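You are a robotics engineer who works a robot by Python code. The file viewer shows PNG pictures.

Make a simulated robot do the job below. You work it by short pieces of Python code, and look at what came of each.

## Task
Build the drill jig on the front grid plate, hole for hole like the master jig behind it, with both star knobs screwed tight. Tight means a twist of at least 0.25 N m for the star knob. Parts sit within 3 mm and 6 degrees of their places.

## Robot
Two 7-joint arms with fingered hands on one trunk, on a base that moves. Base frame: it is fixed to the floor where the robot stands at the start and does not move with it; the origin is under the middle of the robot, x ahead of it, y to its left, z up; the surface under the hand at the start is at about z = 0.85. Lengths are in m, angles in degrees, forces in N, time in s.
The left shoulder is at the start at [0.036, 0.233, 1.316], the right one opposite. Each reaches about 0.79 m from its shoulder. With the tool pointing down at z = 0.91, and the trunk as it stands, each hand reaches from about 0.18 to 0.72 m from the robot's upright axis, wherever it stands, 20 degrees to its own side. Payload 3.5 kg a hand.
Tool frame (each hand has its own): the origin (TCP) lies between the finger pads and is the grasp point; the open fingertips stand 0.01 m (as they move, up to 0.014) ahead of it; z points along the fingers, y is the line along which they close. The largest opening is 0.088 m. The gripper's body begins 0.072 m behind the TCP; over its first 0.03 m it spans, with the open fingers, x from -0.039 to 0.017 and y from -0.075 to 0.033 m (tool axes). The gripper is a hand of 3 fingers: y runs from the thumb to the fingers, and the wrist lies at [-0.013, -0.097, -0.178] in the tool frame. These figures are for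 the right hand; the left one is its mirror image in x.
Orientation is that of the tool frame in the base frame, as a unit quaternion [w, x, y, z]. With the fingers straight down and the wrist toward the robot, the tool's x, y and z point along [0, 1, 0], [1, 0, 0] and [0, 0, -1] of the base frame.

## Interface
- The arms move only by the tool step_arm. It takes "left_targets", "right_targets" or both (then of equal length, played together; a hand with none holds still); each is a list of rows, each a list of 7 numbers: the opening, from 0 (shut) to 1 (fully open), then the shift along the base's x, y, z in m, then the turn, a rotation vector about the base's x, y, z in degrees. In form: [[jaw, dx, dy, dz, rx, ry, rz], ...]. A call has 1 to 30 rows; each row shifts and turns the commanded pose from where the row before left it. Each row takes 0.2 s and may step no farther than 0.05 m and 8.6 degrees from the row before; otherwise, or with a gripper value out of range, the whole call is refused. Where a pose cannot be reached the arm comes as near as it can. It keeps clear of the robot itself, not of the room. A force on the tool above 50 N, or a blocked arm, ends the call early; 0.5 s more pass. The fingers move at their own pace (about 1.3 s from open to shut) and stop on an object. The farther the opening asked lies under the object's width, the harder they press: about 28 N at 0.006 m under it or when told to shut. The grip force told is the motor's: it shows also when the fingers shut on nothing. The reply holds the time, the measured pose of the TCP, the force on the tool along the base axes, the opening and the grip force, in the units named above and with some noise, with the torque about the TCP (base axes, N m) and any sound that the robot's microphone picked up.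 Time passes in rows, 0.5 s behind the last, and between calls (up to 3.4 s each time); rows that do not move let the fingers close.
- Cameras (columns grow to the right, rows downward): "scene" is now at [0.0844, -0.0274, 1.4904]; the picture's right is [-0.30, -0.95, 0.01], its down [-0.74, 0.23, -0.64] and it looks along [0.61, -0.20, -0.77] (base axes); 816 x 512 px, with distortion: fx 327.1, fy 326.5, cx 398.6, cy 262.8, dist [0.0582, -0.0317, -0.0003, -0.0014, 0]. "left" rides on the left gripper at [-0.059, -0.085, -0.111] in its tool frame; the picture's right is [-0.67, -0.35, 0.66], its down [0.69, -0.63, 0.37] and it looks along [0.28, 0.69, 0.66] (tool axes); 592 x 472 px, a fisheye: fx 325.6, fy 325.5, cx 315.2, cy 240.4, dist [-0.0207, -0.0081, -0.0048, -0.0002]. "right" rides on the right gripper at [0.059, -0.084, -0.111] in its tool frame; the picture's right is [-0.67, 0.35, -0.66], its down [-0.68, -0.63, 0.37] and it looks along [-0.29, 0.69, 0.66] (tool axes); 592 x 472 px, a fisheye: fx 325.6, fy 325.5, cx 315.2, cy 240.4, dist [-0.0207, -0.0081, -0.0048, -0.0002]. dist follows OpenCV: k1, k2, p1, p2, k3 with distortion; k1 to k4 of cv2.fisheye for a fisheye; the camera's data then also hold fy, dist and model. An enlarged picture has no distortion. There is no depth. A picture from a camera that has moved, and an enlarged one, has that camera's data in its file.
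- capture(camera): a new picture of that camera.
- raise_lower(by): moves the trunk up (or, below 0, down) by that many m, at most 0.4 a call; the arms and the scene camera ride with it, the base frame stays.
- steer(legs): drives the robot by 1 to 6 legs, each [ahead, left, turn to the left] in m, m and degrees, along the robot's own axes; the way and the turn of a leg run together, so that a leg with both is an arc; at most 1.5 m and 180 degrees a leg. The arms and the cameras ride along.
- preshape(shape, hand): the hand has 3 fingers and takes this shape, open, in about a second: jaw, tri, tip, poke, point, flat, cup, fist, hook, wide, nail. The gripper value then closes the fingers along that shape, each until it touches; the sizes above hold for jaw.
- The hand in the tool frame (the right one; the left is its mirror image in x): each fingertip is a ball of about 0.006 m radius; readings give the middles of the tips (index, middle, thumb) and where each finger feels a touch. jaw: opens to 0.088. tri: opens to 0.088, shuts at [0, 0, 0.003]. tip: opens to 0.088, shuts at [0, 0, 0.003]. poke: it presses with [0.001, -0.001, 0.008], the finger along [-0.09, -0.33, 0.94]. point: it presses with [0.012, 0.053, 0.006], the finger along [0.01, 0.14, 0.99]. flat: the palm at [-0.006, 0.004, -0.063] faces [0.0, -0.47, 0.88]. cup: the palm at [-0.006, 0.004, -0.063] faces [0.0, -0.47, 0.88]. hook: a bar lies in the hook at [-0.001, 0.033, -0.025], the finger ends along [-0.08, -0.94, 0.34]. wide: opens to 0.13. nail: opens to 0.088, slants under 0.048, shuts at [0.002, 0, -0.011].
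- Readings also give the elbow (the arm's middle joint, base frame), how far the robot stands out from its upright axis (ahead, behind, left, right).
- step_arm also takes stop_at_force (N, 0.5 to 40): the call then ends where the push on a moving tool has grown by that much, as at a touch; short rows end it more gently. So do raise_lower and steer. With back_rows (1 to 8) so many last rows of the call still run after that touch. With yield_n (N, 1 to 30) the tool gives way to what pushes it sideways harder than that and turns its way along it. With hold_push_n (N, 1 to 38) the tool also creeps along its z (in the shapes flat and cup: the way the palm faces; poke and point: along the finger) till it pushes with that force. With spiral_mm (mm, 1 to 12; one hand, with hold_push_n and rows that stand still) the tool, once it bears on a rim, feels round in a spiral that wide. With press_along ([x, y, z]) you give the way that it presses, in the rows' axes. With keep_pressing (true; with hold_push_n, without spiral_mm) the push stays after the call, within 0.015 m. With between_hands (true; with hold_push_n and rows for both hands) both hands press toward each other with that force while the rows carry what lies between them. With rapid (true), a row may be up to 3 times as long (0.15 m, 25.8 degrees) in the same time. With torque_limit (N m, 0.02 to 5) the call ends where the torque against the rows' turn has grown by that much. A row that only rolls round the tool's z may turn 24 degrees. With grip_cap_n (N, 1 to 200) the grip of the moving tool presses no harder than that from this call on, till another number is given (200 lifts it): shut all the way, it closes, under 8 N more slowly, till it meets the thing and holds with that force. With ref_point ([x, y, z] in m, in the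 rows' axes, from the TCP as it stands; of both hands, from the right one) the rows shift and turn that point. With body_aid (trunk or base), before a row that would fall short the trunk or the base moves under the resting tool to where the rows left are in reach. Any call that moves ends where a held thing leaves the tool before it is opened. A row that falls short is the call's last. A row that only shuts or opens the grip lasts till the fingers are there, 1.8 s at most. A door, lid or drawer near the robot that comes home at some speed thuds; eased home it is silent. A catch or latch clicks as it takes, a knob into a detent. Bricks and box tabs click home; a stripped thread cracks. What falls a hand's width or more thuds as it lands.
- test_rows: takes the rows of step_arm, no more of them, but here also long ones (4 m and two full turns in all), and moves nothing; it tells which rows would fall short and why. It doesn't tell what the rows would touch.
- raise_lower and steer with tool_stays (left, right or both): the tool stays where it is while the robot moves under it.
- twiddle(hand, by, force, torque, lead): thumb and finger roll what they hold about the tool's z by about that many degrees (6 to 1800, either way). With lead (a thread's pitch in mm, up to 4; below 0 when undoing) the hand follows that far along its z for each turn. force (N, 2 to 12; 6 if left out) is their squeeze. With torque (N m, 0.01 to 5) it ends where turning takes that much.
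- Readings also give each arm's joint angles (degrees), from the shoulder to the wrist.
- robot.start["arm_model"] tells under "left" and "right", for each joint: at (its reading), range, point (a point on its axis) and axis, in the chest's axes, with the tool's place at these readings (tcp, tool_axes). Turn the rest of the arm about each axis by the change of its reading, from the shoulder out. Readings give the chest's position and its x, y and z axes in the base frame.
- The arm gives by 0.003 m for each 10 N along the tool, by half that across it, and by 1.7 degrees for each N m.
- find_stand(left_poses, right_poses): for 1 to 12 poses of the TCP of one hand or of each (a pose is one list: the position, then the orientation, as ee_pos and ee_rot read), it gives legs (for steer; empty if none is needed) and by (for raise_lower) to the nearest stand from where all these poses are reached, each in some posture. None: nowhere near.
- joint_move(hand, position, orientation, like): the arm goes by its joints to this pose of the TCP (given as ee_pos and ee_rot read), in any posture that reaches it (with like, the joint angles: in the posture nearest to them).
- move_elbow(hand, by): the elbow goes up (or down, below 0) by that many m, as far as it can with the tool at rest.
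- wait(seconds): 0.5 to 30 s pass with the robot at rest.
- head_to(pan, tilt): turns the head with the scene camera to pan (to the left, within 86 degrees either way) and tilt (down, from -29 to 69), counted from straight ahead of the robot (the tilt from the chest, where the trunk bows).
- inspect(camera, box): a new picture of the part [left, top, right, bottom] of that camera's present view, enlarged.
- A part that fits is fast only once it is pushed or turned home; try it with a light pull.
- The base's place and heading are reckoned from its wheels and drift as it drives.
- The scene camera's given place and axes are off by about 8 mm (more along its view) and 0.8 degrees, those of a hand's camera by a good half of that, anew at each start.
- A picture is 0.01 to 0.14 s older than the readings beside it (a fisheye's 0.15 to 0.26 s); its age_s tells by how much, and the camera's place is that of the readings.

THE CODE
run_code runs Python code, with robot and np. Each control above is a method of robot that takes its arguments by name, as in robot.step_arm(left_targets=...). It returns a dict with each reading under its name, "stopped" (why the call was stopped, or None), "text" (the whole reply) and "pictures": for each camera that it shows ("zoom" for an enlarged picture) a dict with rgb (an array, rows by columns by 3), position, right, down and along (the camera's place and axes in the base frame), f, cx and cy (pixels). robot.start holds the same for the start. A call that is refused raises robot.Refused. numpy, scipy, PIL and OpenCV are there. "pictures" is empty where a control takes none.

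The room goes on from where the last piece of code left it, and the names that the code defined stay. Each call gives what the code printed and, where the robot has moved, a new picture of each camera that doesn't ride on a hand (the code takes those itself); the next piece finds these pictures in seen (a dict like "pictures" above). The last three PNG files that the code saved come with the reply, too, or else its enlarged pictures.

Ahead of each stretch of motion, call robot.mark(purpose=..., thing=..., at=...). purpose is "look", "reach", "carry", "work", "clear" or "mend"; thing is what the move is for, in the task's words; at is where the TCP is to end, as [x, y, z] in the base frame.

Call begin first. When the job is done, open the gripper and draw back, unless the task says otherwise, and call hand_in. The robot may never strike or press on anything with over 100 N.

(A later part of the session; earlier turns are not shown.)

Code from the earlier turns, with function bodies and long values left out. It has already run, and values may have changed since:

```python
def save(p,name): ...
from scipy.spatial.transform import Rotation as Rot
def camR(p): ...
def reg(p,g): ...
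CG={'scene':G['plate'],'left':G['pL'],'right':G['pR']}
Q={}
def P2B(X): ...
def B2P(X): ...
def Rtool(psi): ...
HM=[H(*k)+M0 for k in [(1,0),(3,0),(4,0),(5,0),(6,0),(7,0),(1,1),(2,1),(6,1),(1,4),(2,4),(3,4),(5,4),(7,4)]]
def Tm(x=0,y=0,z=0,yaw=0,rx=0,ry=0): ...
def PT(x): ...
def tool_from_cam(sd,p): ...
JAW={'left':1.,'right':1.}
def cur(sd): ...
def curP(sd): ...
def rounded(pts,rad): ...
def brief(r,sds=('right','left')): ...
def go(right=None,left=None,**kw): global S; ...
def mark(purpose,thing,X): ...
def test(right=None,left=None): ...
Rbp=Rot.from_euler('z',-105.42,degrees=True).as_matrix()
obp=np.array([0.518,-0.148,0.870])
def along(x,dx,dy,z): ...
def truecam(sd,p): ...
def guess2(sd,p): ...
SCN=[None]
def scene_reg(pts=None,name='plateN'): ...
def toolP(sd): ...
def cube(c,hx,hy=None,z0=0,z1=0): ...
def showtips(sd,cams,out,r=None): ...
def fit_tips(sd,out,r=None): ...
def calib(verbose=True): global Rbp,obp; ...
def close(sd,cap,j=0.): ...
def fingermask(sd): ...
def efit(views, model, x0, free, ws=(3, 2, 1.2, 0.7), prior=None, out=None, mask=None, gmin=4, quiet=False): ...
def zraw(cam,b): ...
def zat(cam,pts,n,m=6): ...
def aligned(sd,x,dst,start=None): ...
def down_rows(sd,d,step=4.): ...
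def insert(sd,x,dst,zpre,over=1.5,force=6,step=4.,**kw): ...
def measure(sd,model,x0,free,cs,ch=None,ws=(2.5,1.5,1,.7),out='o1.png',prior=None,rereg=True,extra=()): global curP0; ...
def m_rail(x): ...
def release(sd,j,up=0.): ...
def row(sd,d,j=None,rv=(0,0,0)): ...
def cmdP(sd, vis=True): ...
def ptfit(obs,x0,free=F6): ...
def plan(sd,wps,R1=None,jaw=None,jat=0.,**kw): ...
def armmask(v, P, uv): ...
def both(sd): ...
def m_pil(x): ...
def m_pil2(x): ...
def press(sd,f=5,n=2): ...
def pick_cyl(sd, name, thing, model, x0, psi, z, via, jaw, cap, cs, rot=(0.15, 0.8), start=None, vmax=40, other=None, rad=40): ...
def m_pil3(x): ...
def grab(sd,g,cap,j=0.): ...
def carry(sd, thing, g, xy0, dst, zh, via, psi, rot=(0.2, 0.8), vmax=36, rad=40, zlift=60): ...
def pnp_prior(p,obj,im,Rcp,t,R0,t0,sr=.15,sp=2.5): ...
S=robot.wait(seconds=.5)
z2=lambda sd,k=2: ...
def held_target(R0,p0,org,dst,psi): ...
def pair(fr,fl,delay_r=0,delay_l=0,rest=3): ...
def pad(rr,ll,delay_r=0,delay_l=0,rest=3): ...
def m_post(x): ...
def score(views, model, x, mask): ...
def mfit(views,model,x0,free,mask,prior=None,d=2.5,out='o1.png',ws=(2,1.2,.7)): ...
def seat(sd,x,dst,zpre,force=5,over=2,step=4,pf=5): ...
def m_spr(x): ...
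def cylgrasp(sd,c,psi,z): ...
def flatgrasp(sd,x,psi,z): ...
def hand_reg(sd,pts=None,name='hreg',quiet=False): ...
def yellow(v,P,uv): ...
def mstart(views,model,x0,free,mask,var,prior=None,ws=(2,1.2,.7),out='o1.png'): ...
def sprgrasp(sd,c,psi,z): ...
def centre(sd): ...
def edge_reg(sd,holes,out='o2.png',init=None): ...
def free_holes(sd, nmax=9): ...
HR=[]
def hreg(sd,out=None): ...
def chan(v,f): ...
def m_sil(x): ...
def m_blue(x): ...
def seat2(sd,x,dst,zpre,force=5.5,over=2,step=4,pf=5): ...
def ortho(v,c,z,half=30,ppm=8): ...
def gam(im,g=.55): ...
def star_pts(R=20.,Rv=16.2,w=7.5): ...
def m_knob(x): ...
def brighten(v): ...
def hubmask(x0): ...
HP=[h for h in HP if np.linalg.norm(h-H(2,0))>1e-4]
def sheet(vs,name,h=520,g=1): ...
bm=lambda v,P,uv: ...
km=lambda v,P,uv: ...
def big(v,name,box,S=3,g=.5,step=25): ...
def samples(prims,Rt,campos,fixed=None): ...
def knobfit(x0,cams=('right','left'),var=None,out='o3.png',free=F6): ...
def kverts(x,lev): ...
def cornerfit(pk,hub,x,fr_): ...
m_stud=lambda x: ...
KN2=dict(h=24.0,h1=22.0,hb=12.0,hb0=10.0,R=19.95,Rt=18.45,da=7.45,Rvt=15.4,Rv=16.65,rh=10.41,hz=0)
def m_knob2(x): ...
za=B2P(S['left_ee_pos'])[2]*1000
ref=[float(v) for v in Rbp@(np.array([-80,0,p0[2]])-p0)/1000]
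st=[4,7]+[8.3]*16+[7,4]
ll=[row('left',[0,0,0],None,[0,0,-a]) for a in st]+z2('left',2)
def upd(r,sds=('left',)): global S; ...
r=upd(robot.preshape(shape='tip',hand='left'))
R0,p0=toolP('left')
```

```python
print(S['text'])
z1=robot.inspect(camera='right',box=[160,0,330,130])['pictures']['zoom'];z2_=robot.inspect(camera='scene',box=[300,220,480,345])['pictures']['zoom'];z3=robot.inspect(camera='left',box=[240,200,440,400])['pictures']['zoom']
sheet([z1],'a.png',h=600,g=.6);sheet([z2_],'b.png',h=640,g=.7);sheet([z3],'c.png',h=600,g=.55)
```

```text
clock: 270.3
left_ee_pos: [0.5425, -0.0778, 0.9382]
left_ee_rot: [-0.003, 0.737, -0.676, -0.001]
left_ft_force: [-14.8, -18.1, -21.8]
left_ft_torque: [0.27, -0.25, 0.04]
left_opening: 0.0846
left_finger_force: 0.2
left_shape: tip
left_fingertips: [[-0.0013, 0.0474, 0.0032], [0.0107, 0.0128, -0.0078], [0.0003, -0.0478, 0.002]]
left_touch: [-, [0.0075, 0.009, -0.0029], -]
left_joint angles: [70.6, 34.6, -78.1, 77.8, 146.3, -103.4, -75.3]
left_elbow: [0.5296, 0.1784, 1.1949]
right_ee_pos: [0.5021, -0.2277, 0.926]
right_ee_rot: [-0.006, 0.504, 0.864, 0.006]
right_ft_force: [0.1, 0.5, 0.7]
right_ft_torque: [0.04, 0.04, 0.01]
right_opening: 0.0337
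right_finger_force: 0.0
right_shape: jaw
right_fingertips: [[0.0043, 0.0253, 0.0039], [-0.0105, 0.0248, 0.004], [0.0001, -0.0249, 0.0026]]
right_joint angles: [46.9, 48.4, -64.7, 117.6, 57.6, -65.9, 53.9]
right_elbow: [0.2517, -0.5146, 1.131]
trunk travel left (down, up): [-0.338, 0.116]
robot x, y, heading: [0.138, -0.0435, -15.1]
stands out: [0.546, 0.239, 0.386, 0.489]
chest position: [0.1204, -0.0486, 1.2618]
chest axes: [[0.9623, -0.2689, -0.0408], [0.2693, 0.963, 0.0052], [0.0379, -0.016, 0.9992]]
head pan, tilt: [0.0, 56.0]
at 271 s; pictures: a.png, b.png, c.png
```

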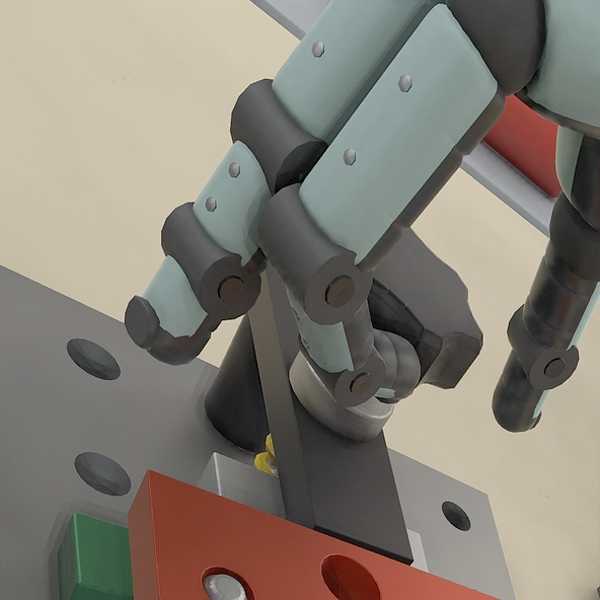

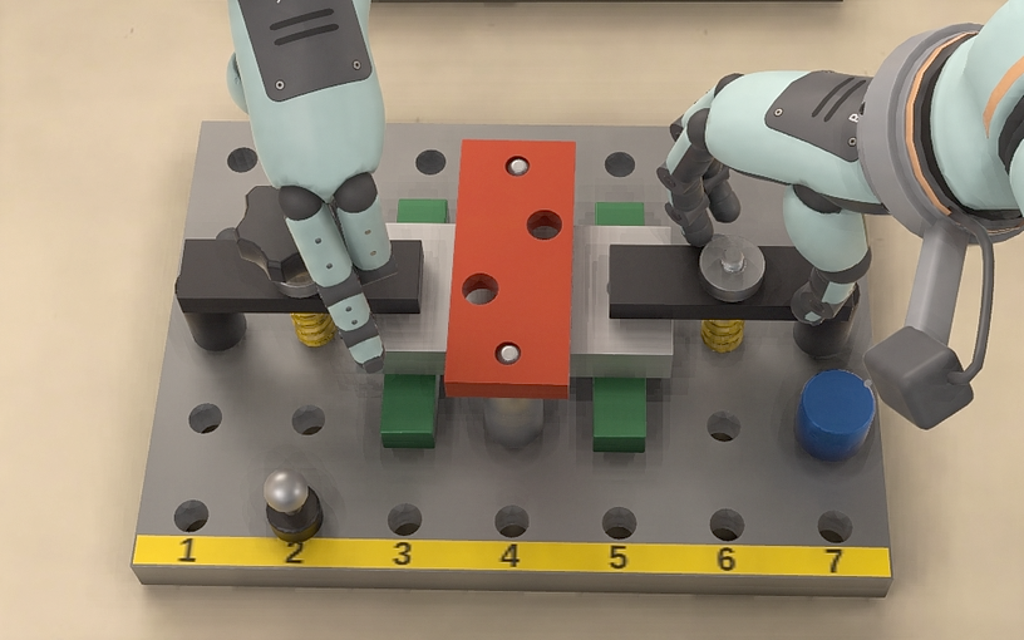

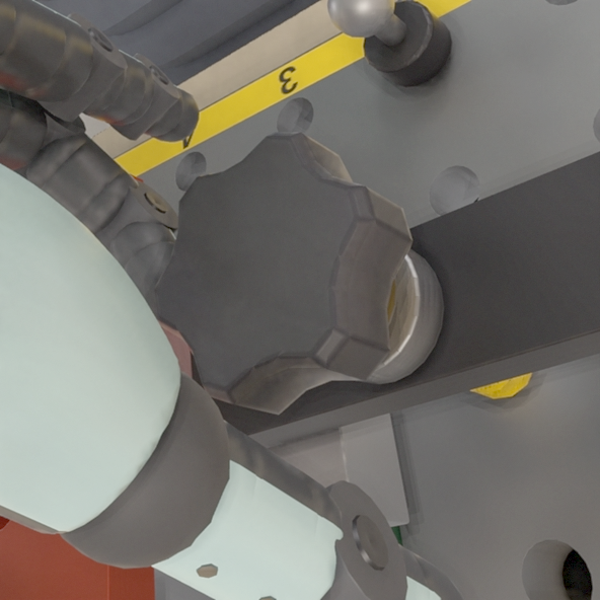

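```python
mark('mend','star knob',[-81,3,78])
r=upd(robot.preshape(shape='jaw',hand='left'),('left','right'));JAW['left']=1.0
print(r['left_fingertips'],r['chest position'] if 'chest position' in r else '')
save(robot.capture(camera='left')['pictures']['left'],'left.png');save(robot.capture(camera='right')['pictures']['right'],'right.png')
```

```text
t 271.7 stopped: None
left [-84.    3.6  85.7] psi -159.4 F [-0.8  2.3  6.8] T [-0.14 -0.06 -0.03] open 0.0749 grip 0.1 q [71.8, 36.0, -77.4, 78.1, 148.6, -104.9, -75.0]
right [76.7 -1.3 58.4] psi 44.8 F [ 0.  -0.5 -0.2] T [ 0.03 -0.01  0.  ] open 0.0338 grip 0.1 q [46.6, 48.5, -64.7, 117.5, 57.4, -65.5, 53.6]
[[-0.0044, 0.0502, 0.0019], [0.0088, 0.0223, -0.0021], [0.0003, -0.0495, 0.0009]] [0.1193, -0.0406, 1.2636]
at 272 s; pictures: scene, left.png, right.png
```

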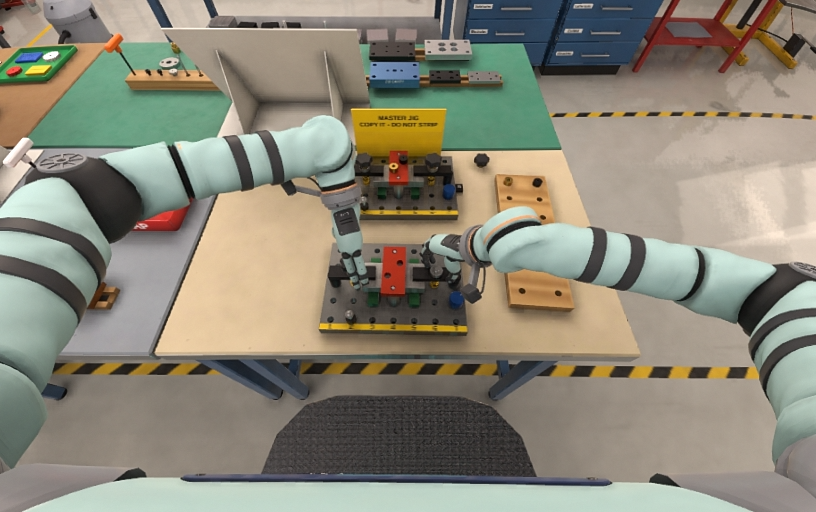

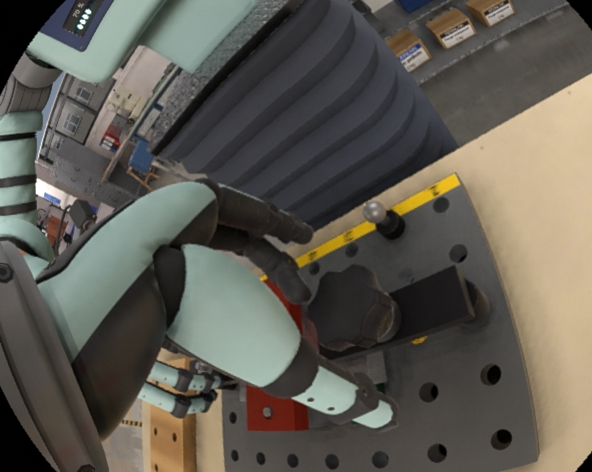

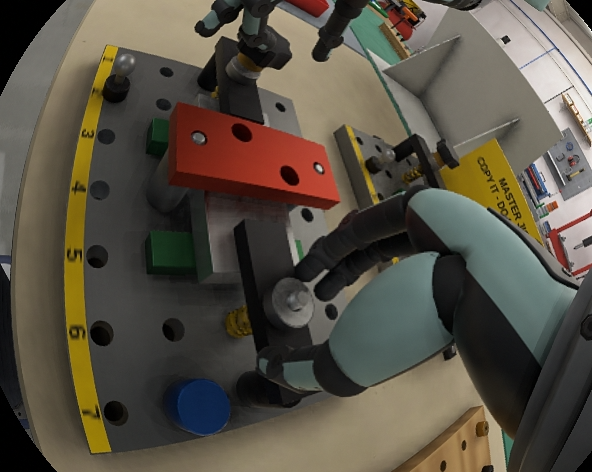

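```python
r=upd(robot.wait(seconds=1.0),('left','right'));print(r['left_fingertips'],r['chest position'])
print(np.round(np.array(HP)*1000),np.round(np.array(HM)*1000,1),np.round(np.array(HR)*1000,1))
z=robot.inspect(camera='scene',box=[290,130,590,350])['pictures']['zoom'];save(z,'a.png')
```

```text
t 272.8 stopped: None
left [-82.3   2.5  76.6] psi -159.5 F [-0.1 -0.3  1.2] T [-0.01  0.02 -0.02] open 0.0862 grip 0.1 q [71.1, 35.4, -77.7, 78.0, 147.3, -104.2, -75.2]
right [79.   0.5 58.1] psi 44.8 F [ 0.3  0.2 -0.2] T [0.   0.   0.05] open 0.0338 grip 0.1 q [46.7, 48.6, -64.7, 117.7, 57.4, -65.7, 53.8]
  | left_mean force: [-0.04, 0.22, 0.16]
  | right_mean force: [0.32, -0.24, 0.08]
[[-0.0044, 0.0502, 0.0019], [0.0097, 0.0498, 0.0028], [0.0002, -0.0505, 0.0005]] [0.1229, -0.0433, 1.2624]
[[-120.  -80.    0.]
 [-120.  -40.    0.]
 [-120.   40.    0.]
 [-120.   80.    0.]
 [ -80.  -40.    0.]
 [ -80.   40.    0.]
 [ -80.   80.    0.]
 [ -40.  -80.    0.]
 [ -40.   80.    0.]
 [   0.  -80.    0.]
 [   0.   80.    0.]
 [  40.  -80.    0.]
 [  40.   80.    0.]
 [  80.  -80.    0.]
 [  80.  -40.    0.]
 [  80.   40.    0.]
 [  80.   80.    0.]
 [ 120.  -80.    0.]
 [ 120.   40.    0.]
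 [ 120.   80.    0.]] [[-120.  205.    0.]
 [ -40.  205.    0.]
 [   0.  205.    0.]
 [  40.  205.    0.]
 [  80.  205.    0.]
 [ 120.  205.    0.]
 [-120.  245.    0.]
 [ -80.  245.    0.]
 [  80.  245.    0.]
 [-120.  365.    0.]
 [ -80.  365.    0.]
 [ -40.  365.    0.]
 [  40.  365.    0.]
 [ 120.  365.    0.]] []
at 273 s; pictures: scene, a.png
```

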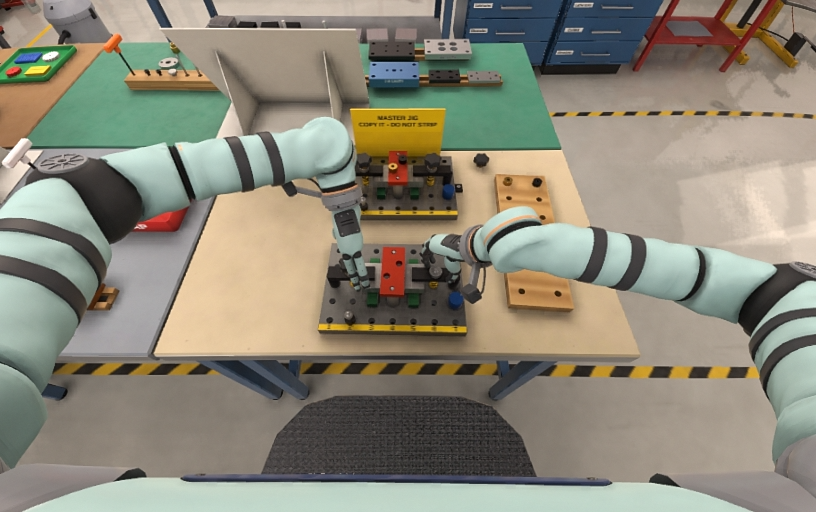

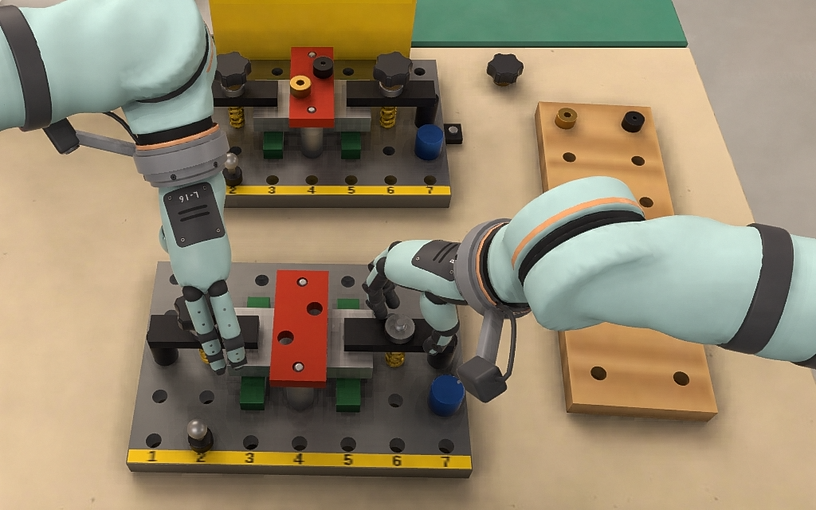

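```python
p=robot.capture(camera='scene')['pictures']['scene'];Rs,os_=SCN[0];Rc=camR(p);g0=(Rc.T@Rs,Rc.T@(os_-p['position']),p);CG['scene']=g0;Q['sceneN']=reg(p,g0)
vF=zat('scene',cube([-5,0,0],140,100),'pF');vM=zat('scene',cube([0,285,0],140,100),'pM')
hf=[(-120,-80),(-120,-40),(-120,80),(-80,-40),(-40,-80),(-40,80),(0,-80),(40,-80),(40,80),(80,-80),(80,-40),(120,-80)]
hm_=[(-40,-80),(0,-80),(40,-80),(80,-80),(120,-80),(80,-40),(40,80),(120,80)]
mh=lambda hs:(lambda x:([('circ',a,b,0,6.45,'all') for a,b in hs],PT(x)))
al=lambda v,P,uv:armmask(v,P,uv)
xM=mstart([vM],mh(hm_),dict(x=0,y=285,z=0,yaw=0),['x','y','yaw'],al,dict(x=(-2,2),y=(-2,2)),ws=(3,2,1.2,.7),out='o1.png')
xF=mstart([vF],mh(hf),dict(x=-7,y=2,z=0,yaw=-.8),['x','y','yaw'],al,dict(x=(-3,0,3),y=(-3,0,3)),ws=(3,2,1.2,.7),out='o2.png')
```

```text
7200 {'x': 0.01, 'y': 285.07, 'yaw': -0.0}
7200 {'x': 0.02, 'y': 285.06, 'yaw': -0.0}
7200 {'x': 0.02, 'y': 285.06, 'yaw': -0.0}
7200 {'x': 0.02, 'y': 285.06, 'yaw': -0.0}
9906 {'x': -6.79, 'y': 2.07, 'yaw': -0.93}
9906 {'x': -6.79, 'y': 2.07, 'yaw': -0.93}
9906 {'x': -6.79, 'y': 2.07, 'yaw': -0.93}
9906 {'x': -6.79, 'y': 2.07, 'yaw': -0.93}
at 273 s; pictures: o1.png, o2.png
```

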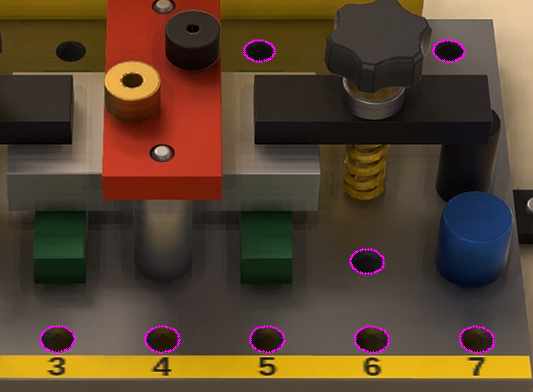

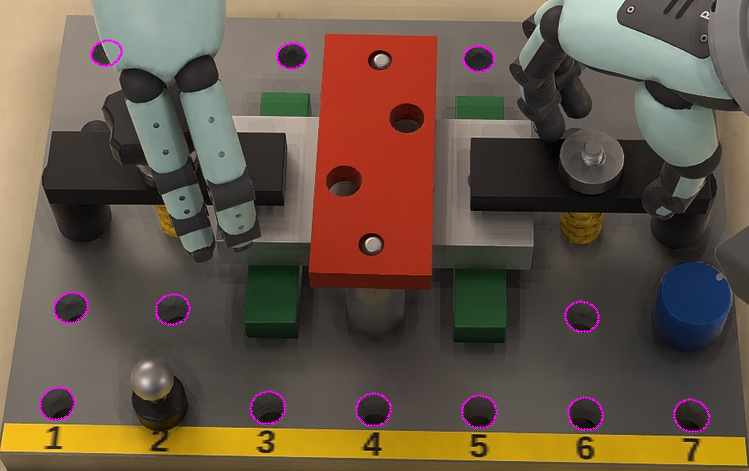

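```python
Tn=Tm(xF['x']-.02,xF['y']-.06,0,xF['yaw'])
Rbp0,obp0=Rbp.copy(),obp.copy()
def shiftframe(Tn):
    global Rbp,obp,HM
    R,t=Tn;obp=obp+Rbp@t;Rbp=Rbp@R
    Rs,os_=SCN[0];SCN[0]=(Rs@R,os_+Rs@t);HM=[R.T@(np.array(h)-t) for h in HM]
shiftframe(Tn)
O2N=lambda X:Rbp.T@(Rbp0@np.array(X,float)/1000+obp0-obp)*1000
GB,BB,KR=O2N([269.6,287,0]),O2N([339.5,282,0]),O2N([217.2,373.5,-20]);print(GB,BB,KR)
hreg('right');hreg('left');print(toolP('left'),toolP('right'))
def pose(X,psi):
    q=Rot.from_matrix(Rbp@Rtool(psi)).as_quat();return [float(v) for v in P2B(np.array(X)/1000)]+[float(q[3]),float(q[0]),float(q[1]),float(q[2])]
for nm,ps in dict(b=[pose(GB+[0,0,11],15),pose(BB+[0,0,11],15),pose([-11,-14,68],52),pose([11,14,68],52)],
   k=[pose(KR+[0,0,20],0),pose([80,0,80],45)],k2=[pose(KR+[0,0,20],-20)],k3=[pose(KR+[0,0,20],15)],
   al=[pose(GB+[0,0,11],15),pose(BB+[0,0,11],15),pose([-11,-14,68],52),pose([11,14,68],52),pose(KR+[0,0,20],0),pose(KR+[0,0,70],0),pose([80,0,80],45),pose([80,0,80],150),pose([80,0,80],0)]).items():
    print(nm,robot.find_stand(right_poses=ps)['text'][:300])
```

```text
[271.7443 289.4442   0.    ] [341.7162 285.5797   0.    ] [217.9469 375.0821 -20.    ]
right {'x': -1.34, 'y': -0.87, 'z': -0.46, 'yaw': 0.06, 'rx': -0.06, 'ry': -0.03} inl [(36, 36), (35, 36), (36, 36), (36, 36), (36, 36), (36, 36), (36, 36), (36, 36), (4, 10)]
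left {'x': 2.77, 'y': -1.86, 'z': 0.42, 'yaw': -0.01, 'rx': 0.05, 'ry': 0.26} inl [(35, 35), (36, 36), (36, 36), (36, 36), (36, 36), (34, 34)]
(array([[ 0.9311,  0.3647,  0.0019],
       [ 0.3647, -0.9311,  0.0049],
       [ 0.0036, -0.0038, -1.    ]]), array([-76.4319,   2.8128,  75.9715])) (array([[-0.6972, -0.7168, -0.0109],
       [-0.7168,  0.6973, -0.0064],
       [ 0.0122,  0.0034, -0.9999]]), array([86.3281,  0.3319, 58.0799]))
b legs: [[0.075, -0.075, 0.0]]
by: -0.1
k legs: [[0.0, 0.0, 15.0]]
by: -0.3
k2 legs: [[0.15, 0.0, 0.0]]
by: -0.2
k3 legs: [[0.15, 0.0, 0.0]]
by: -0.2
al legs: [[0.075, -0.15, 0.0], [0.0, 0.0, 15.0]]
by: -0.2
at 273 s; pictures: scene, 1455_zoom.png, 1456_zoom.png, 1457_zoom.png
```

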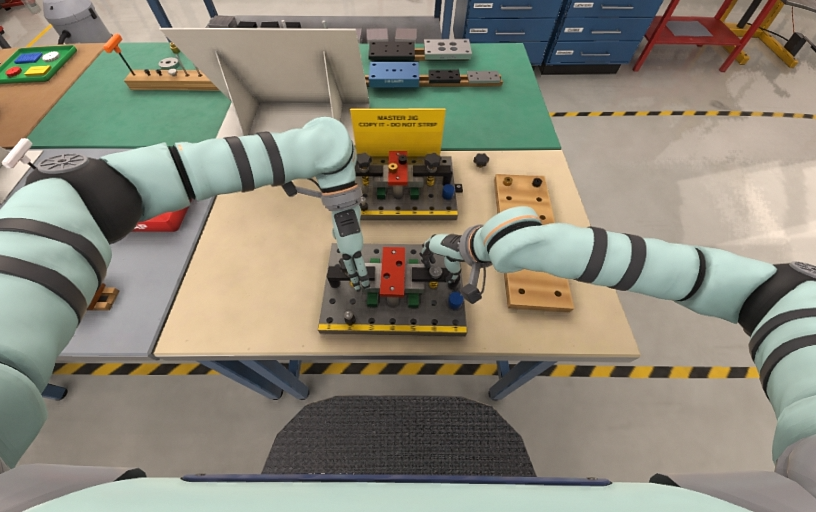

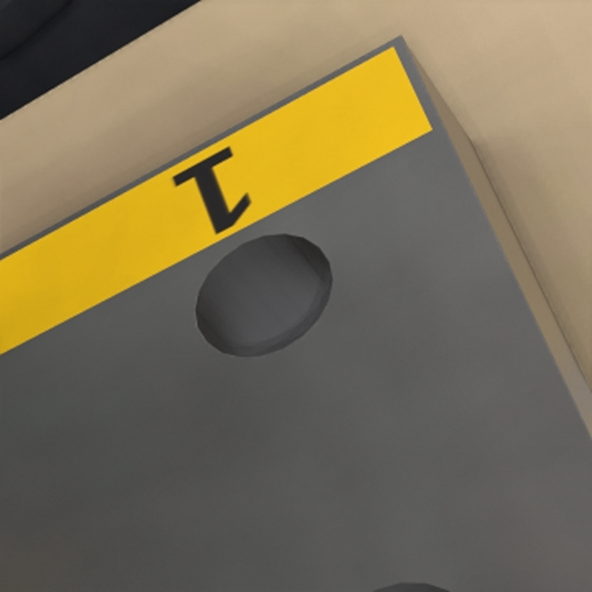

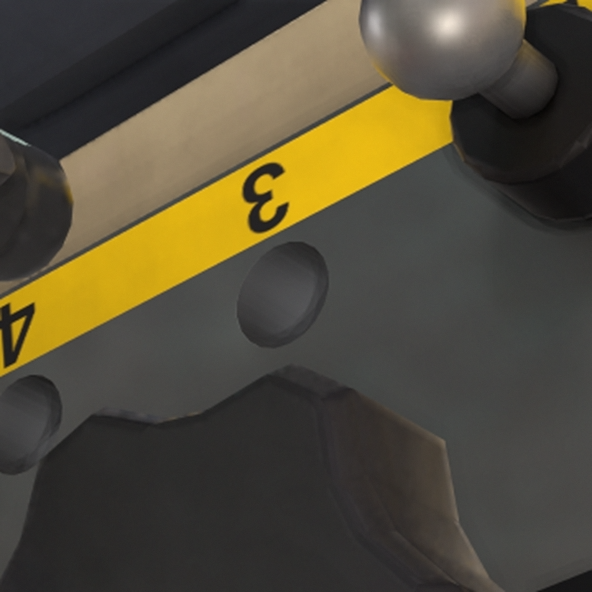

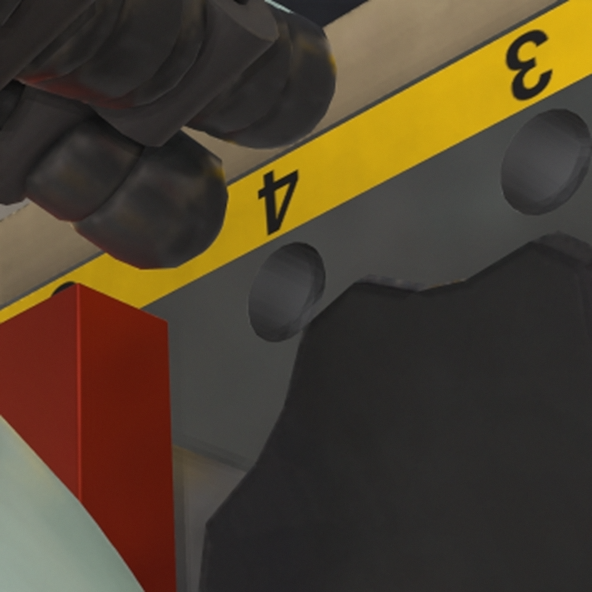

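```python
Rl,pl=toolP('left');Rr,pr=toolP('right')
R1=Rtool(-158.6);kin=np.array([.2,2.4,0]);pk_=np.array([-80,0,79.5])-R1@kin
ll=plan('left',[pk_+[0,0,22]],R1,start=(Rl,pl),N=4)
rr=plan('right',[pr+[0,0,30],[110,25,112]],45,start=(Rr,pr),N=5,rad=20)
rr,ll=pad(rr,ll,rest=0)
mark('mend','star knob',pk_+[0,0,22]);go(rr,ll)
r=upd(robot.preshape(shape='tip',hand='left'));JAW['left']=1.0;print(r['left_fingertips'])
hreg('left');print(toolP('left'))
save(robot.capture(camera='left')['pictures']['left'],'left.png');save(robot.capture(camera='right')['pictures']['right'],'right.png')
```

```text
rows 5
t 275.2 stopped: None
right [110.5  24.9 113.5] psi 44.9 F [-0.6  0.5 -1.3] T [-0.   -0.02 -0.01] open 0.0338 grip 0.0 q [53.2, 54.8, -61.5, 119.2, 69.3, -67.5, 51.6]
left [-81.6  -2.4 101.7] psi -158.8 F [ 0.4 -0.1 -0.3] T [0.03 0.01 0.02] open 0.0862 grip 0.1 q [73.5, 37.9, -77.5, 80.9, 150.6, -106.2, -72.8]
  | left joints allow a turn about the tool's z of: [160.0, -180.0]
  | right joints allow a turn about the tool's z of: [70.0, -270.0]
t 276.1 stopped: None
left [-81.6  -2.6 102.6] psi -158.8 F [ 1.   0.2 -0.2] T [ 0.01  0.02 -0.03] open 0.0826 grip 0.1 q [73.5, 38.2, -77.5, 81.3, 150.6, -106.2, -72.7]
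[[-0.0008, 0.0485, 0.0019], [0.007, -0.004, -0.038], [0.0004, -0.0507, 0.0008]]
left {'x': 1.98, 'y': -2.5, 'z': 0.4, 'yaw': -0.07, 'rx': 0.01, 'ry': 0.28} inl [(35, 35), (36, 36), (36, 36), (36, 36), (36, 36), (30, 30), (36, 36), (33, 33), (34, 34)]
(array([[ 0.9332,  0.3593, -0.0032],
       [ 0.3593, -0.9332, -0.0005],
       [-0.0031, -0.0007, -1.    ]]), array([-82.8744,   0.7977, 102.5611]))
at 276 s; pictures: scene, left.png, right.png
```

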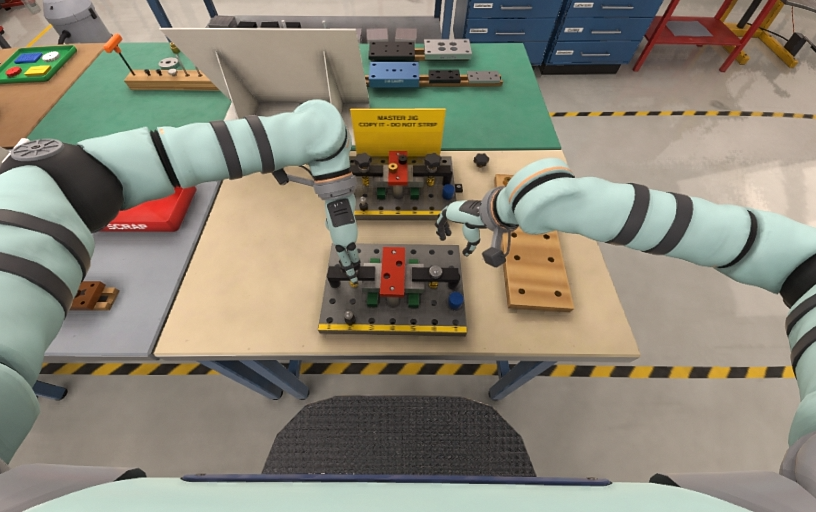

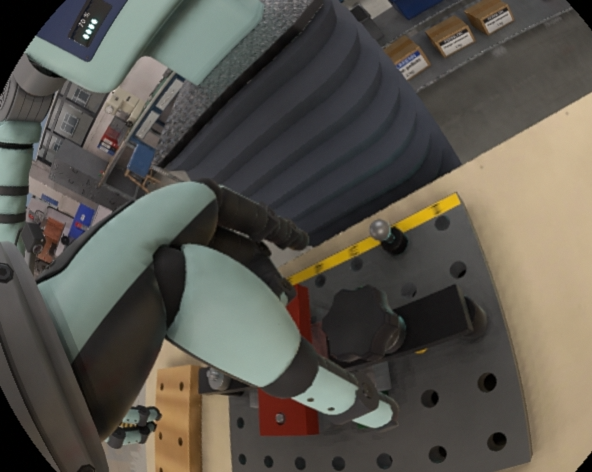

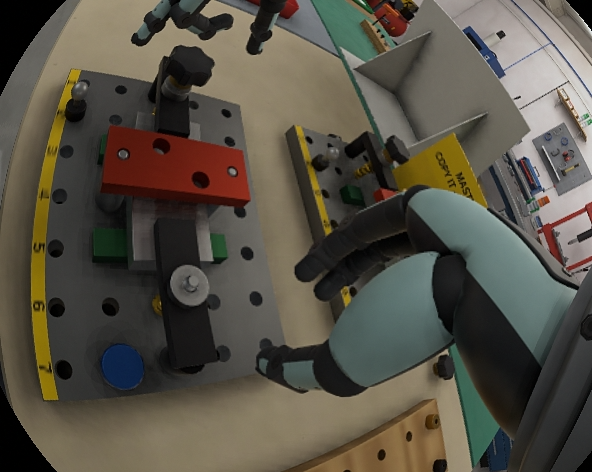

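```python
hreg('right')
xk7=knobfit(dict(KN2,x=-80,y=0,z=59.5,yaw=0,rx=0,ry=0),var=dict(yaw=(0,10,20,30,40,50)),free=['x','y','z','yaw'])
Rl,pl=toolP('left')
ll=plan('left',[pk_],R1,start=(Rl,pl),N=5,jaw=.62)+[[.62,0,0,0,0,0,0]]*2
mark('reach','star knob',pk_);r=go(None,ll,stop_at_force=6);print(r['left_fingertips'])
hreg('left');R0,p0=toolP('left');print(p0,R0.T@(np.array([-80,0,59.45])-p0))
save(robot.capture(camera='left')['pictures']['left'],'left.png')
sheet([zat('right',cube([-80,0,50],40,40,0,60),'t')],'a.png',g=.6)
```

```text
right {'x': -0.28, 'y': 0.02, 'z': 1.08, 'yaw': 0.06, 'rx': -0.03, 'ry': -0.0} inl [(33, 35), (36, 36), (36, 36), (36, 36), (36, 36), (36, 36), (36, 36), (36, 36), (23, 25)]
2087 {'x': -80.01, 'y': 0.15, 'z': 59.64, 'yaw': 46.8}
2085 {'x': -80.03, 'y': 0.14, 'z': 59.63, 'yaw': 46.87}
1960 {'x': -80.08, 'y': -0.12, 'z': 59.56, 'yaw': -11.41}
1386 {'x': -79.79, 'y': -0.03, 'z': 59.95, 'yaw': 40.35}
t 277.8 stopped: None
left [-81.3  -1.1  80.9] psi -158.4 F [ 0.7  0.9 -0.5] T [-0.    0.05 -0.02] open 0.0541 grip 0.1 q [71.2, 36.1, -77.5, 78.5, 148.0, -105.1, -74.5]
  | left_mean force: [0.21, -0.19, 0.16]
  | right_mean force: [0.1, 0.28, -0.01]
  | left joints allow a turn about the tool's z of: [160.0, -190.0]
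[[0.0001, 0.0329, 0.0034], [0.0067, -0.0028, -0.0384], [0.0, -0.0345, 0.0027]]
left {'x': 2.72, 'y': -1.76, 'z': 0.51, 'yaw': 0.13, 'rx': 0.05, 'ry': 0.14} inl [(35, 35), (36, 36), (36, 36), (36, 36), (36, 36)]
[-81.1632   1.7012  79.6152] [ 0.5637  2.0057 20.1629]
at 278 s; pictures: scene, o3.png, left.png, a.png
```

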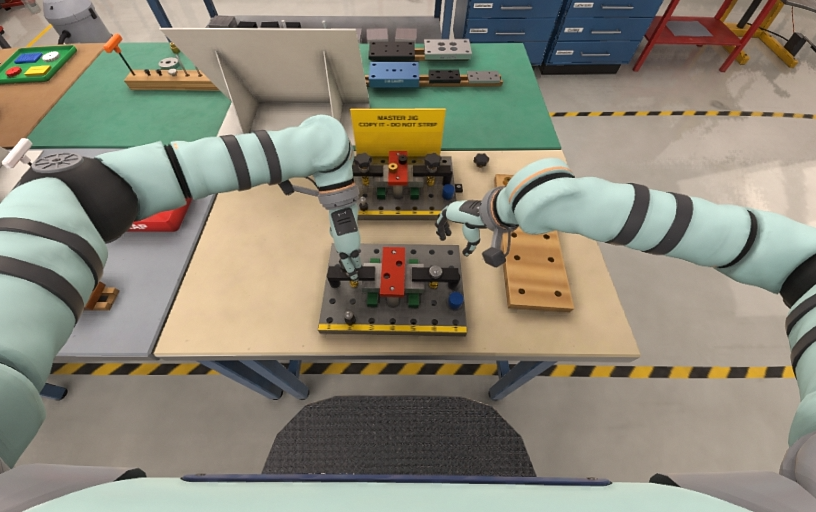

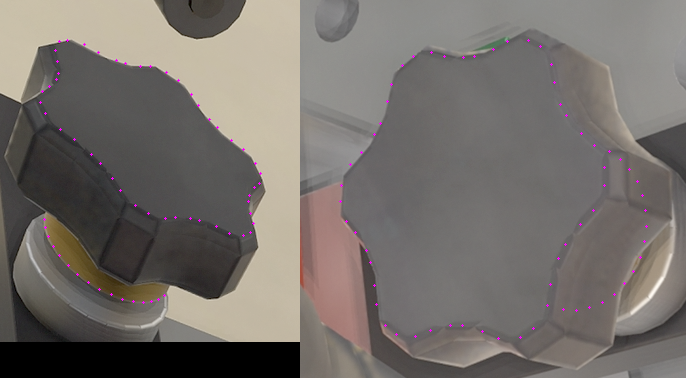

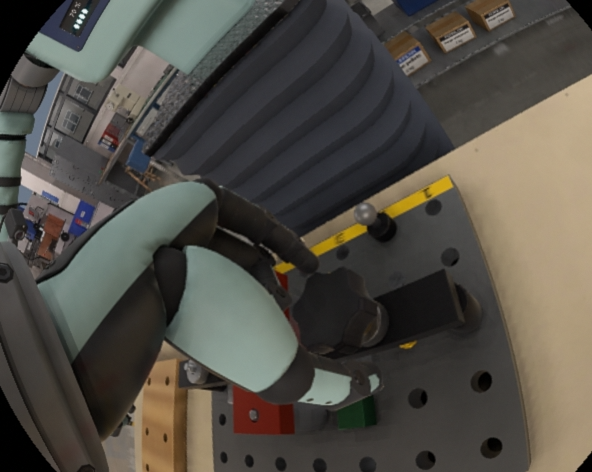

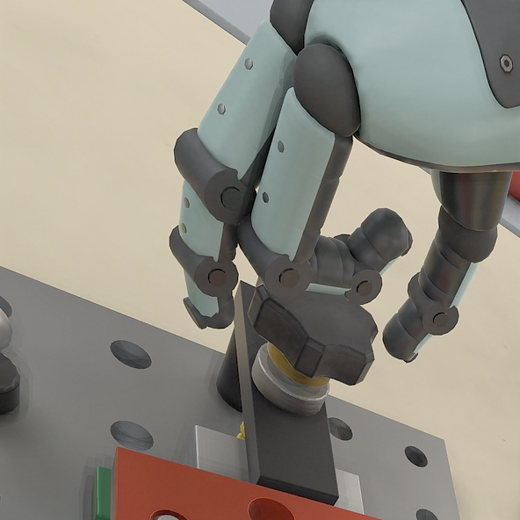

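```python
mark('work','star knob',pk_-[0,0,4])
r=upd(robot.twiddle(hand='left',by=360,force=6,torque=0.4,lead=1.25));print(r['left_fingertips'])
hreg('left');hreg('right');print(toolP('left')[1])
xk8=knobfit(dict(KN2,x=-80,y=0,z=58.6,yaw=0,rx=0,ry=0),var=dict(yaw=(0,10,20,30,40,50),z=(-.8,.8)),free=['x','y','z','yaw'])
```

```text
t 304.7 stopped: None
left [-81.2  -1.2  80.4] psi -158.4 F [0.  0.3 0.4] T [-0.01 -0.    0.  ] open 0.0444 grip 0.1 q [71.1, 36.1, -77.5, 78.4, 147.9, -105.1, -74.5]
  | left_mean force: [-0.22, -0.15, 0.13]
  | right_mean force: [0.16, -0.02, 0.16]
  | fingers rolled: 357.0
  | strokes: 12
[[0.0, 0.0283, 0.0045], [0.0068, -0.0015, -0.0417], [-0.0006, -0.0291, 0.0016]]
left {'x': 2.42, 'y': -1.89, 'z': 0.63, 'yaw': 0.12, 'rx': 0.03, 'ry': 0.13} inl [(35, 35), (36, 36), (36, 36), (36, 36), (36, 36)]
right {'x': -0.19, 'y': 0.18, 'z': 1.02, 'yaw': 0.06, 'rx': -0.04, 'ry': -0.0} inl [(33, 35), (36, 36), (36, 36), (36, 36), (36, 36), (36, 36), (36, 36), (36, 36), (23, 24)]
[-80.7283   1.843   78.9681]
1732 {'x': -79.99, 'y': 0.07, 'z': 57.94, 'yaw': 30.29}
1732 {'x': -79.99, 'y': 0.07, 'z': 57.93, 'yaw': 30.24}
1719 {'x': -79.96, 'y': 0.08, 'z': 57.94, 'yaw': 30.33}
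1716 {'x': -79.95, 'y': 0.13, 'z': 57.95, 'yaw': 30.34}
at 305 s; pictures: scene, o3.png
```

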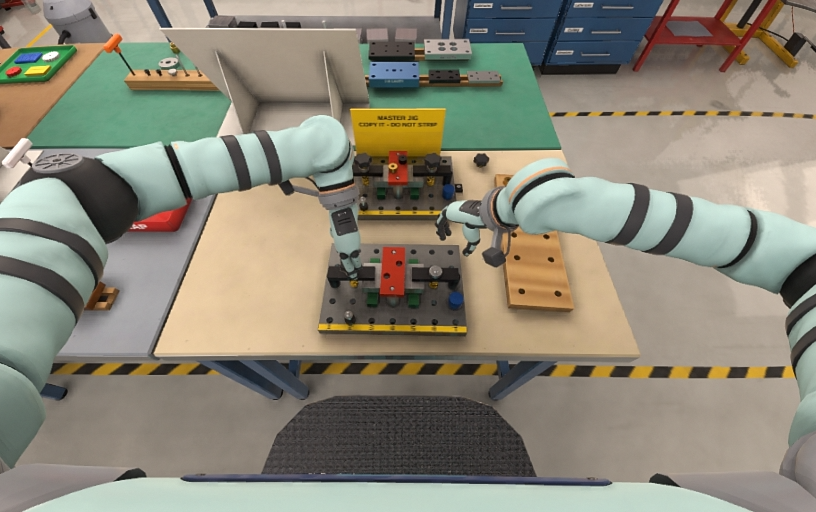

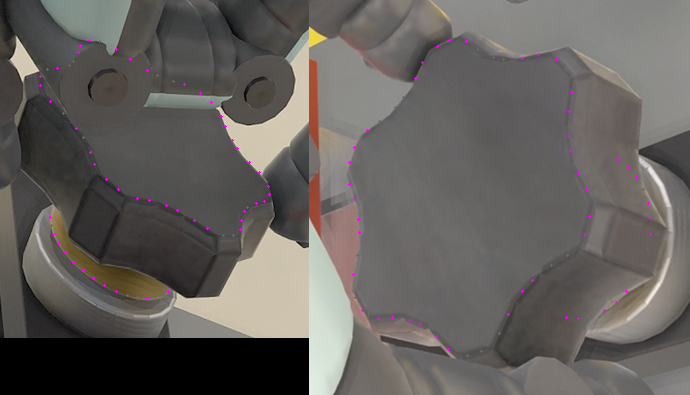

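```python
r=upd(robot.twiddle(hand='left',by=900,force=6,torque=0.4,lead=1.3));print(r['left_fingertips'])
hreg('left');hreg('right');print(toolP('left')[1])
xk9=knobfit(dict(KN2,x=-80,y=0,z=55.6,yaw=0,rx=0,ry=0),var=dict(yaw=(0,10,20,30,40,50),z=(-.6,.6)),free=['x','y','z','yaw'])
```

```text
t 379.5 stopped: None
left [-80.5 -15.   78.2] psi 119.9 F [-0.4 -0.6  0. ] T [-0.02  0.03  0.04] open 0.0692 grip 0.1 q [81.2, 25.0, -90.3, 85.4, 143.9, -134.0, -114.0]
  | left_mean force: [-1.48, 0.54, -0.34]
  | right_mean force: [-0.06, -0.15, 0.14]
  | fingers rolled: 900.0
  | strokes: 26
[[0.0006, 0.0406, 0.0034], [0.0069, -0.0023, -0.0397], [0.0001, -0.041, 0.0034]]
left {'x': 0.4, 'y': -4.33, 'z': 0.37, 'yaw': 0.09, 'rx': 0.16, 'ry': 0.02} inl [(29, 33), (36, 36), (36, 36), (36, 36), (36, 36), (12, 13)]
right {'x': -0.28, 'y': -0.02, 'z': 1.03, 'yaw': 0.06, 'rx': -0.03, 'ry': -0.0} inl [(34, 36), (36, 36), (36, 36), (36, 36), (36, 36), (36, 36), (36, 36), (36, 36), (23, 24)]
[-77.7009 -11.4235  76.7296]
2256 {'x': -80.22, 'y': -0.31, 'z': 54.65, 'yaw': -10.92}
2233 {'x': -80.45, 'y': -0.07, 'z': 54.51, 'yaw': 47.39}
2232 {'x': -80.47, 'y': -0.14, 'z': 54.48, 'yaw': 47.55}
2230 {'x': -80.37, 'y': -0.26, 'z': 54.54, 'yaw': 48.41}
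at 380 s; pictures: scene, o3.png
```

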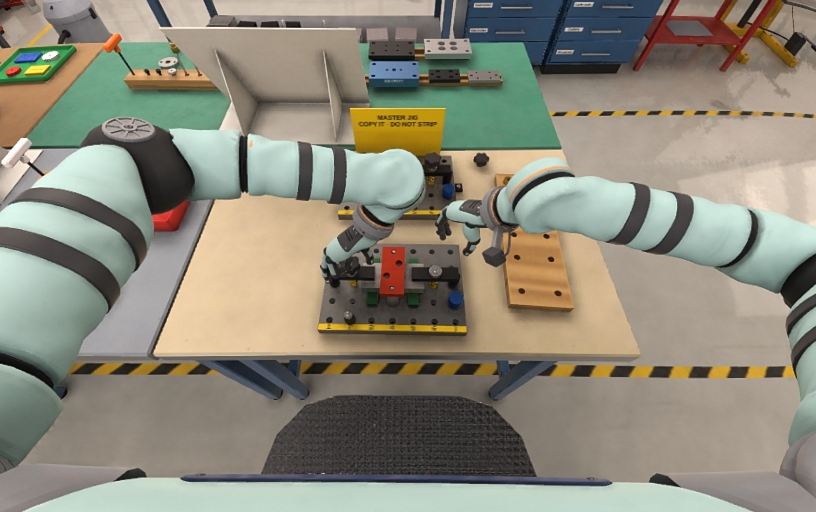

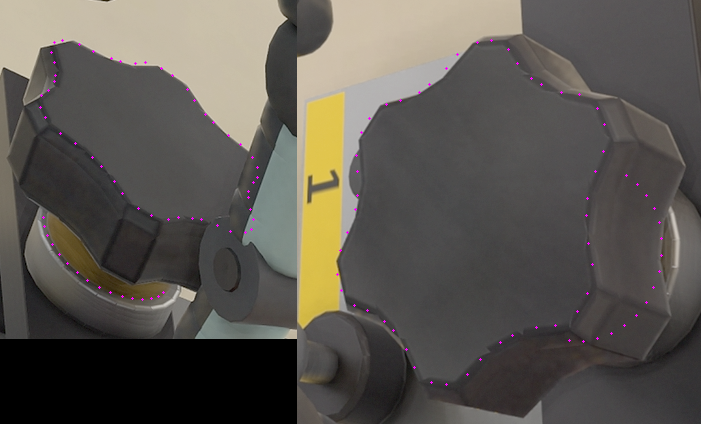

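```python
print(S['text'])
def platecheck(hf=hf):
    p=robot.capture(camera='scene')['pictures']['scene'];Rs,os_=SCN[0];Rc=camR(p);g0=(Rc.T@Rs,Rc.T@(os_-p['position']),p);CG['scene']=g0;Q['sceneN']=reg(p,g0)
    vF=zat('scene',cube([0,0,0],140,100,0,40),'pF')
    return efit([vF],mh(hf),dict(x=0,y=0,z=0,yaw=0),['x','y','yaw'],ws=(4,3,2,1.2,.7),mask=al,out='o2.png')
platecheck();save(Q['pF'],'a.png')
sheet([zat('right',cube([-80,0,30],50,30,0,55),'t'),zat('left',cube([-80,0,30],50,30,0,55),'t2')],'b.png',g=.6,h=592)
```

```text
clock: 379.5
left_ee_pos: [0.5351, -0.0606, 0.9468]
left_ee_rot: [-0.008, -0.118, 0.993, 0.0]
left_ft_force: [-0.5, 0.6, 0.0]
left_mean force: [-1.48, 0.54, -0.34]
left_ft_torque: [0.03, 0.01, 0.04]
left_opening: 0.0692
left_finger_force: 0.1
left_shape: tip
left_fingertips: [[0.0006, 0.0406, 0.0034], [0.0069, -0.0023, -0.0397], [0.0001, -0.041, 0.0034]]
left_joint angles: [81.2, 25.0, -90.3, 85.4, 143.9, -134.0, -114.0]
left_elbow: [0.5331, 0.1137, 1.2246]
right_ee_pos: [0.5194, -0.2555, 0.9821]
right_ee_rot: [-0.003, 0.511, 0.86, -0.001]
right_ft_force: [0.1, 0.0, -1.0]
right_mean force: [-0.06, -0.15, 0.14]
right_ft_torque: [-0.02, 0.0, -0.03]
right_opening: 0.0338
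right_finger_force: 0.0
right_shape: jaw
right_fingertips: [[0.0043, 0.0253, 0.0039], [-0.0105, 0.0248, 0.004], [0.0001, -0.0249, 0.0026]]
right_joint angles: [53.3, 54.9, -61.4, 119.3, 69.4, -67.6, 51.7]
right_elbow: [0.2576, -0.5357, 1.1742]
trunk travel left (down, up): [-0.338, 0.117]
robot x, y, heading: [0.1382, -0.0433, -15.1]
stands out: [0.511, 0.239, 0.327, 0.502]
chest position: [0.1224, -0.0434, 1.2621]
chest axes: [[0.9624, -0.2684, -0.041], [0.2687, 0.9632, 0.0007], [0.0393, -0.0117, 0.9992]]
head pan, tilt: [0.0, 56.0]
fingers rolled: 900.0
strokes: 26
{'x': 0.04, 'y': 0.01, 'yaw': 0.01} inl [(373, 396)]
at 380 s; pictures: o2.png, a.png, b.png
```

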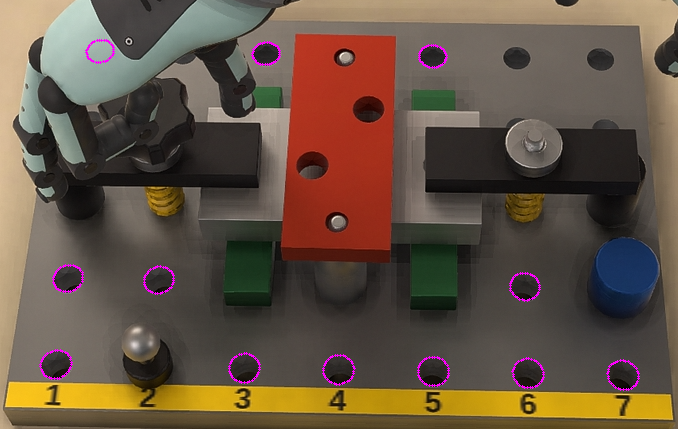

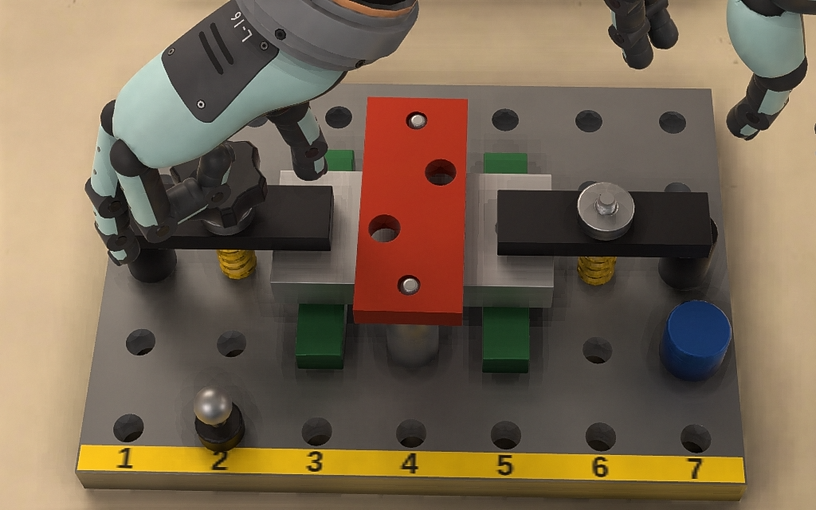

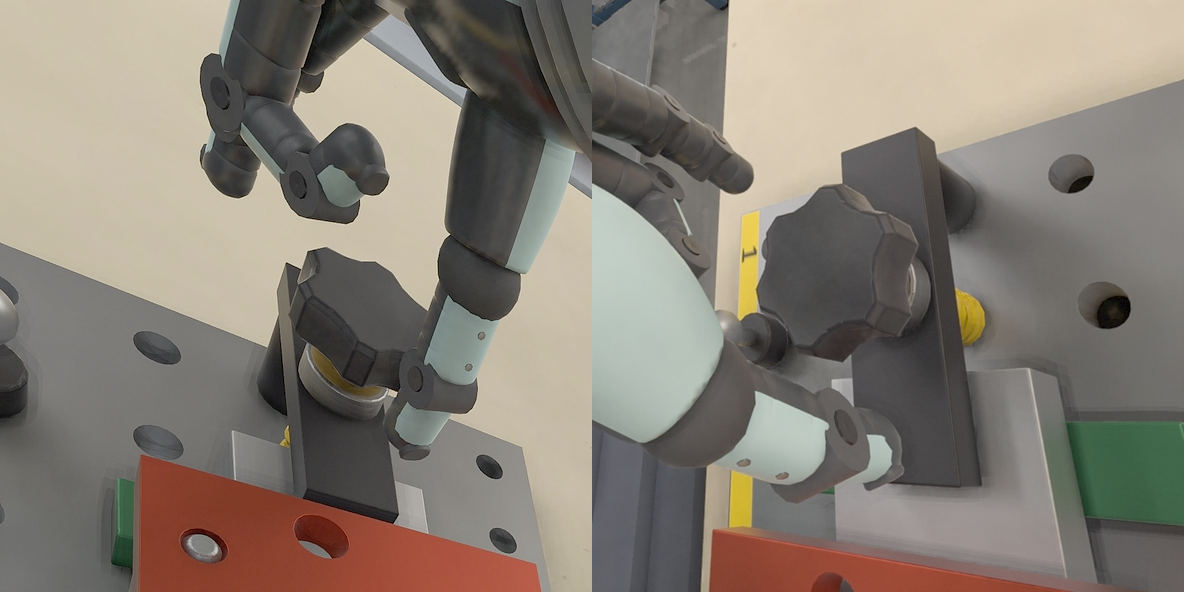

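```python
Rl,pl=toolP('left');R1=Rtool(-165);kin=np.array([.3,1.9,0]);pk_=np.array([-80,0,74.8])-R1@kin
ll=plan('left',[pk_+[0,0,28]],R1,start=(Rl,pl),rot=(.12,1),wmax=8.4,jaw=1.0);print(len(ll))
if test(None,ll):
    mark('reach','star knob',pk_);go(None,ll)
    r=upd(robot.preshape(shape='jaw',hand='left'));JAW['left']=1.0;print(r['left_fingertips'])
    hreg('left');print(toolP('left'))
```

```text
14
t 387.5 stopped: None
left [-83.3  -0.9 104.7] psi -165.1 F [0.1 0.  0.1] T [ 0.02  0.02 -0.02] open 0.0784 grip 0.2 q [80.3, 37.3, -87.4, 79.6, 155.9, -103.6, -81.8]
  | left joints allow a turn about the tool's z of: [150.0, -90.0]
t 388.6 stopped: None
left [-83.1  -0.8 104.7] psi -165.2 F [ 0.9  0.3 -0.8] T [-0.01 -0.    0.  ] open 0.0787 grip 0.2 q [80.3, 37.3, -87.3, 79.6, 155.9, -103.7, -81.9]
[[-0.0053, 0.0502, 0.0018], [0.009, 0.0455, 0.0032], [-0.0002, -0.0497, 0.0004]]
left {'x': 1.88, 'y': -1.65, 'z': 0.67, 'yaw': 0.06, 'rx': 0.1, 'ry': 0.23} inl [(35, 35), (36, 36), (36, 36), (36, 36), (36, 36), (36, 36), (35, 35), (36, 36)]
(array([[ 0.9665,  0.2567, -0.0042],
       [ 0.2567, -0.9665, -0.0059],
       [-0.0056,  0.0046, -1.    ]]), array([-84.2417,   1.6664, 102.994 ]))
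at 392 s; pictures: scene, 1563_zoom.png, 1564_zoom.png, 1565_zoom.png
```

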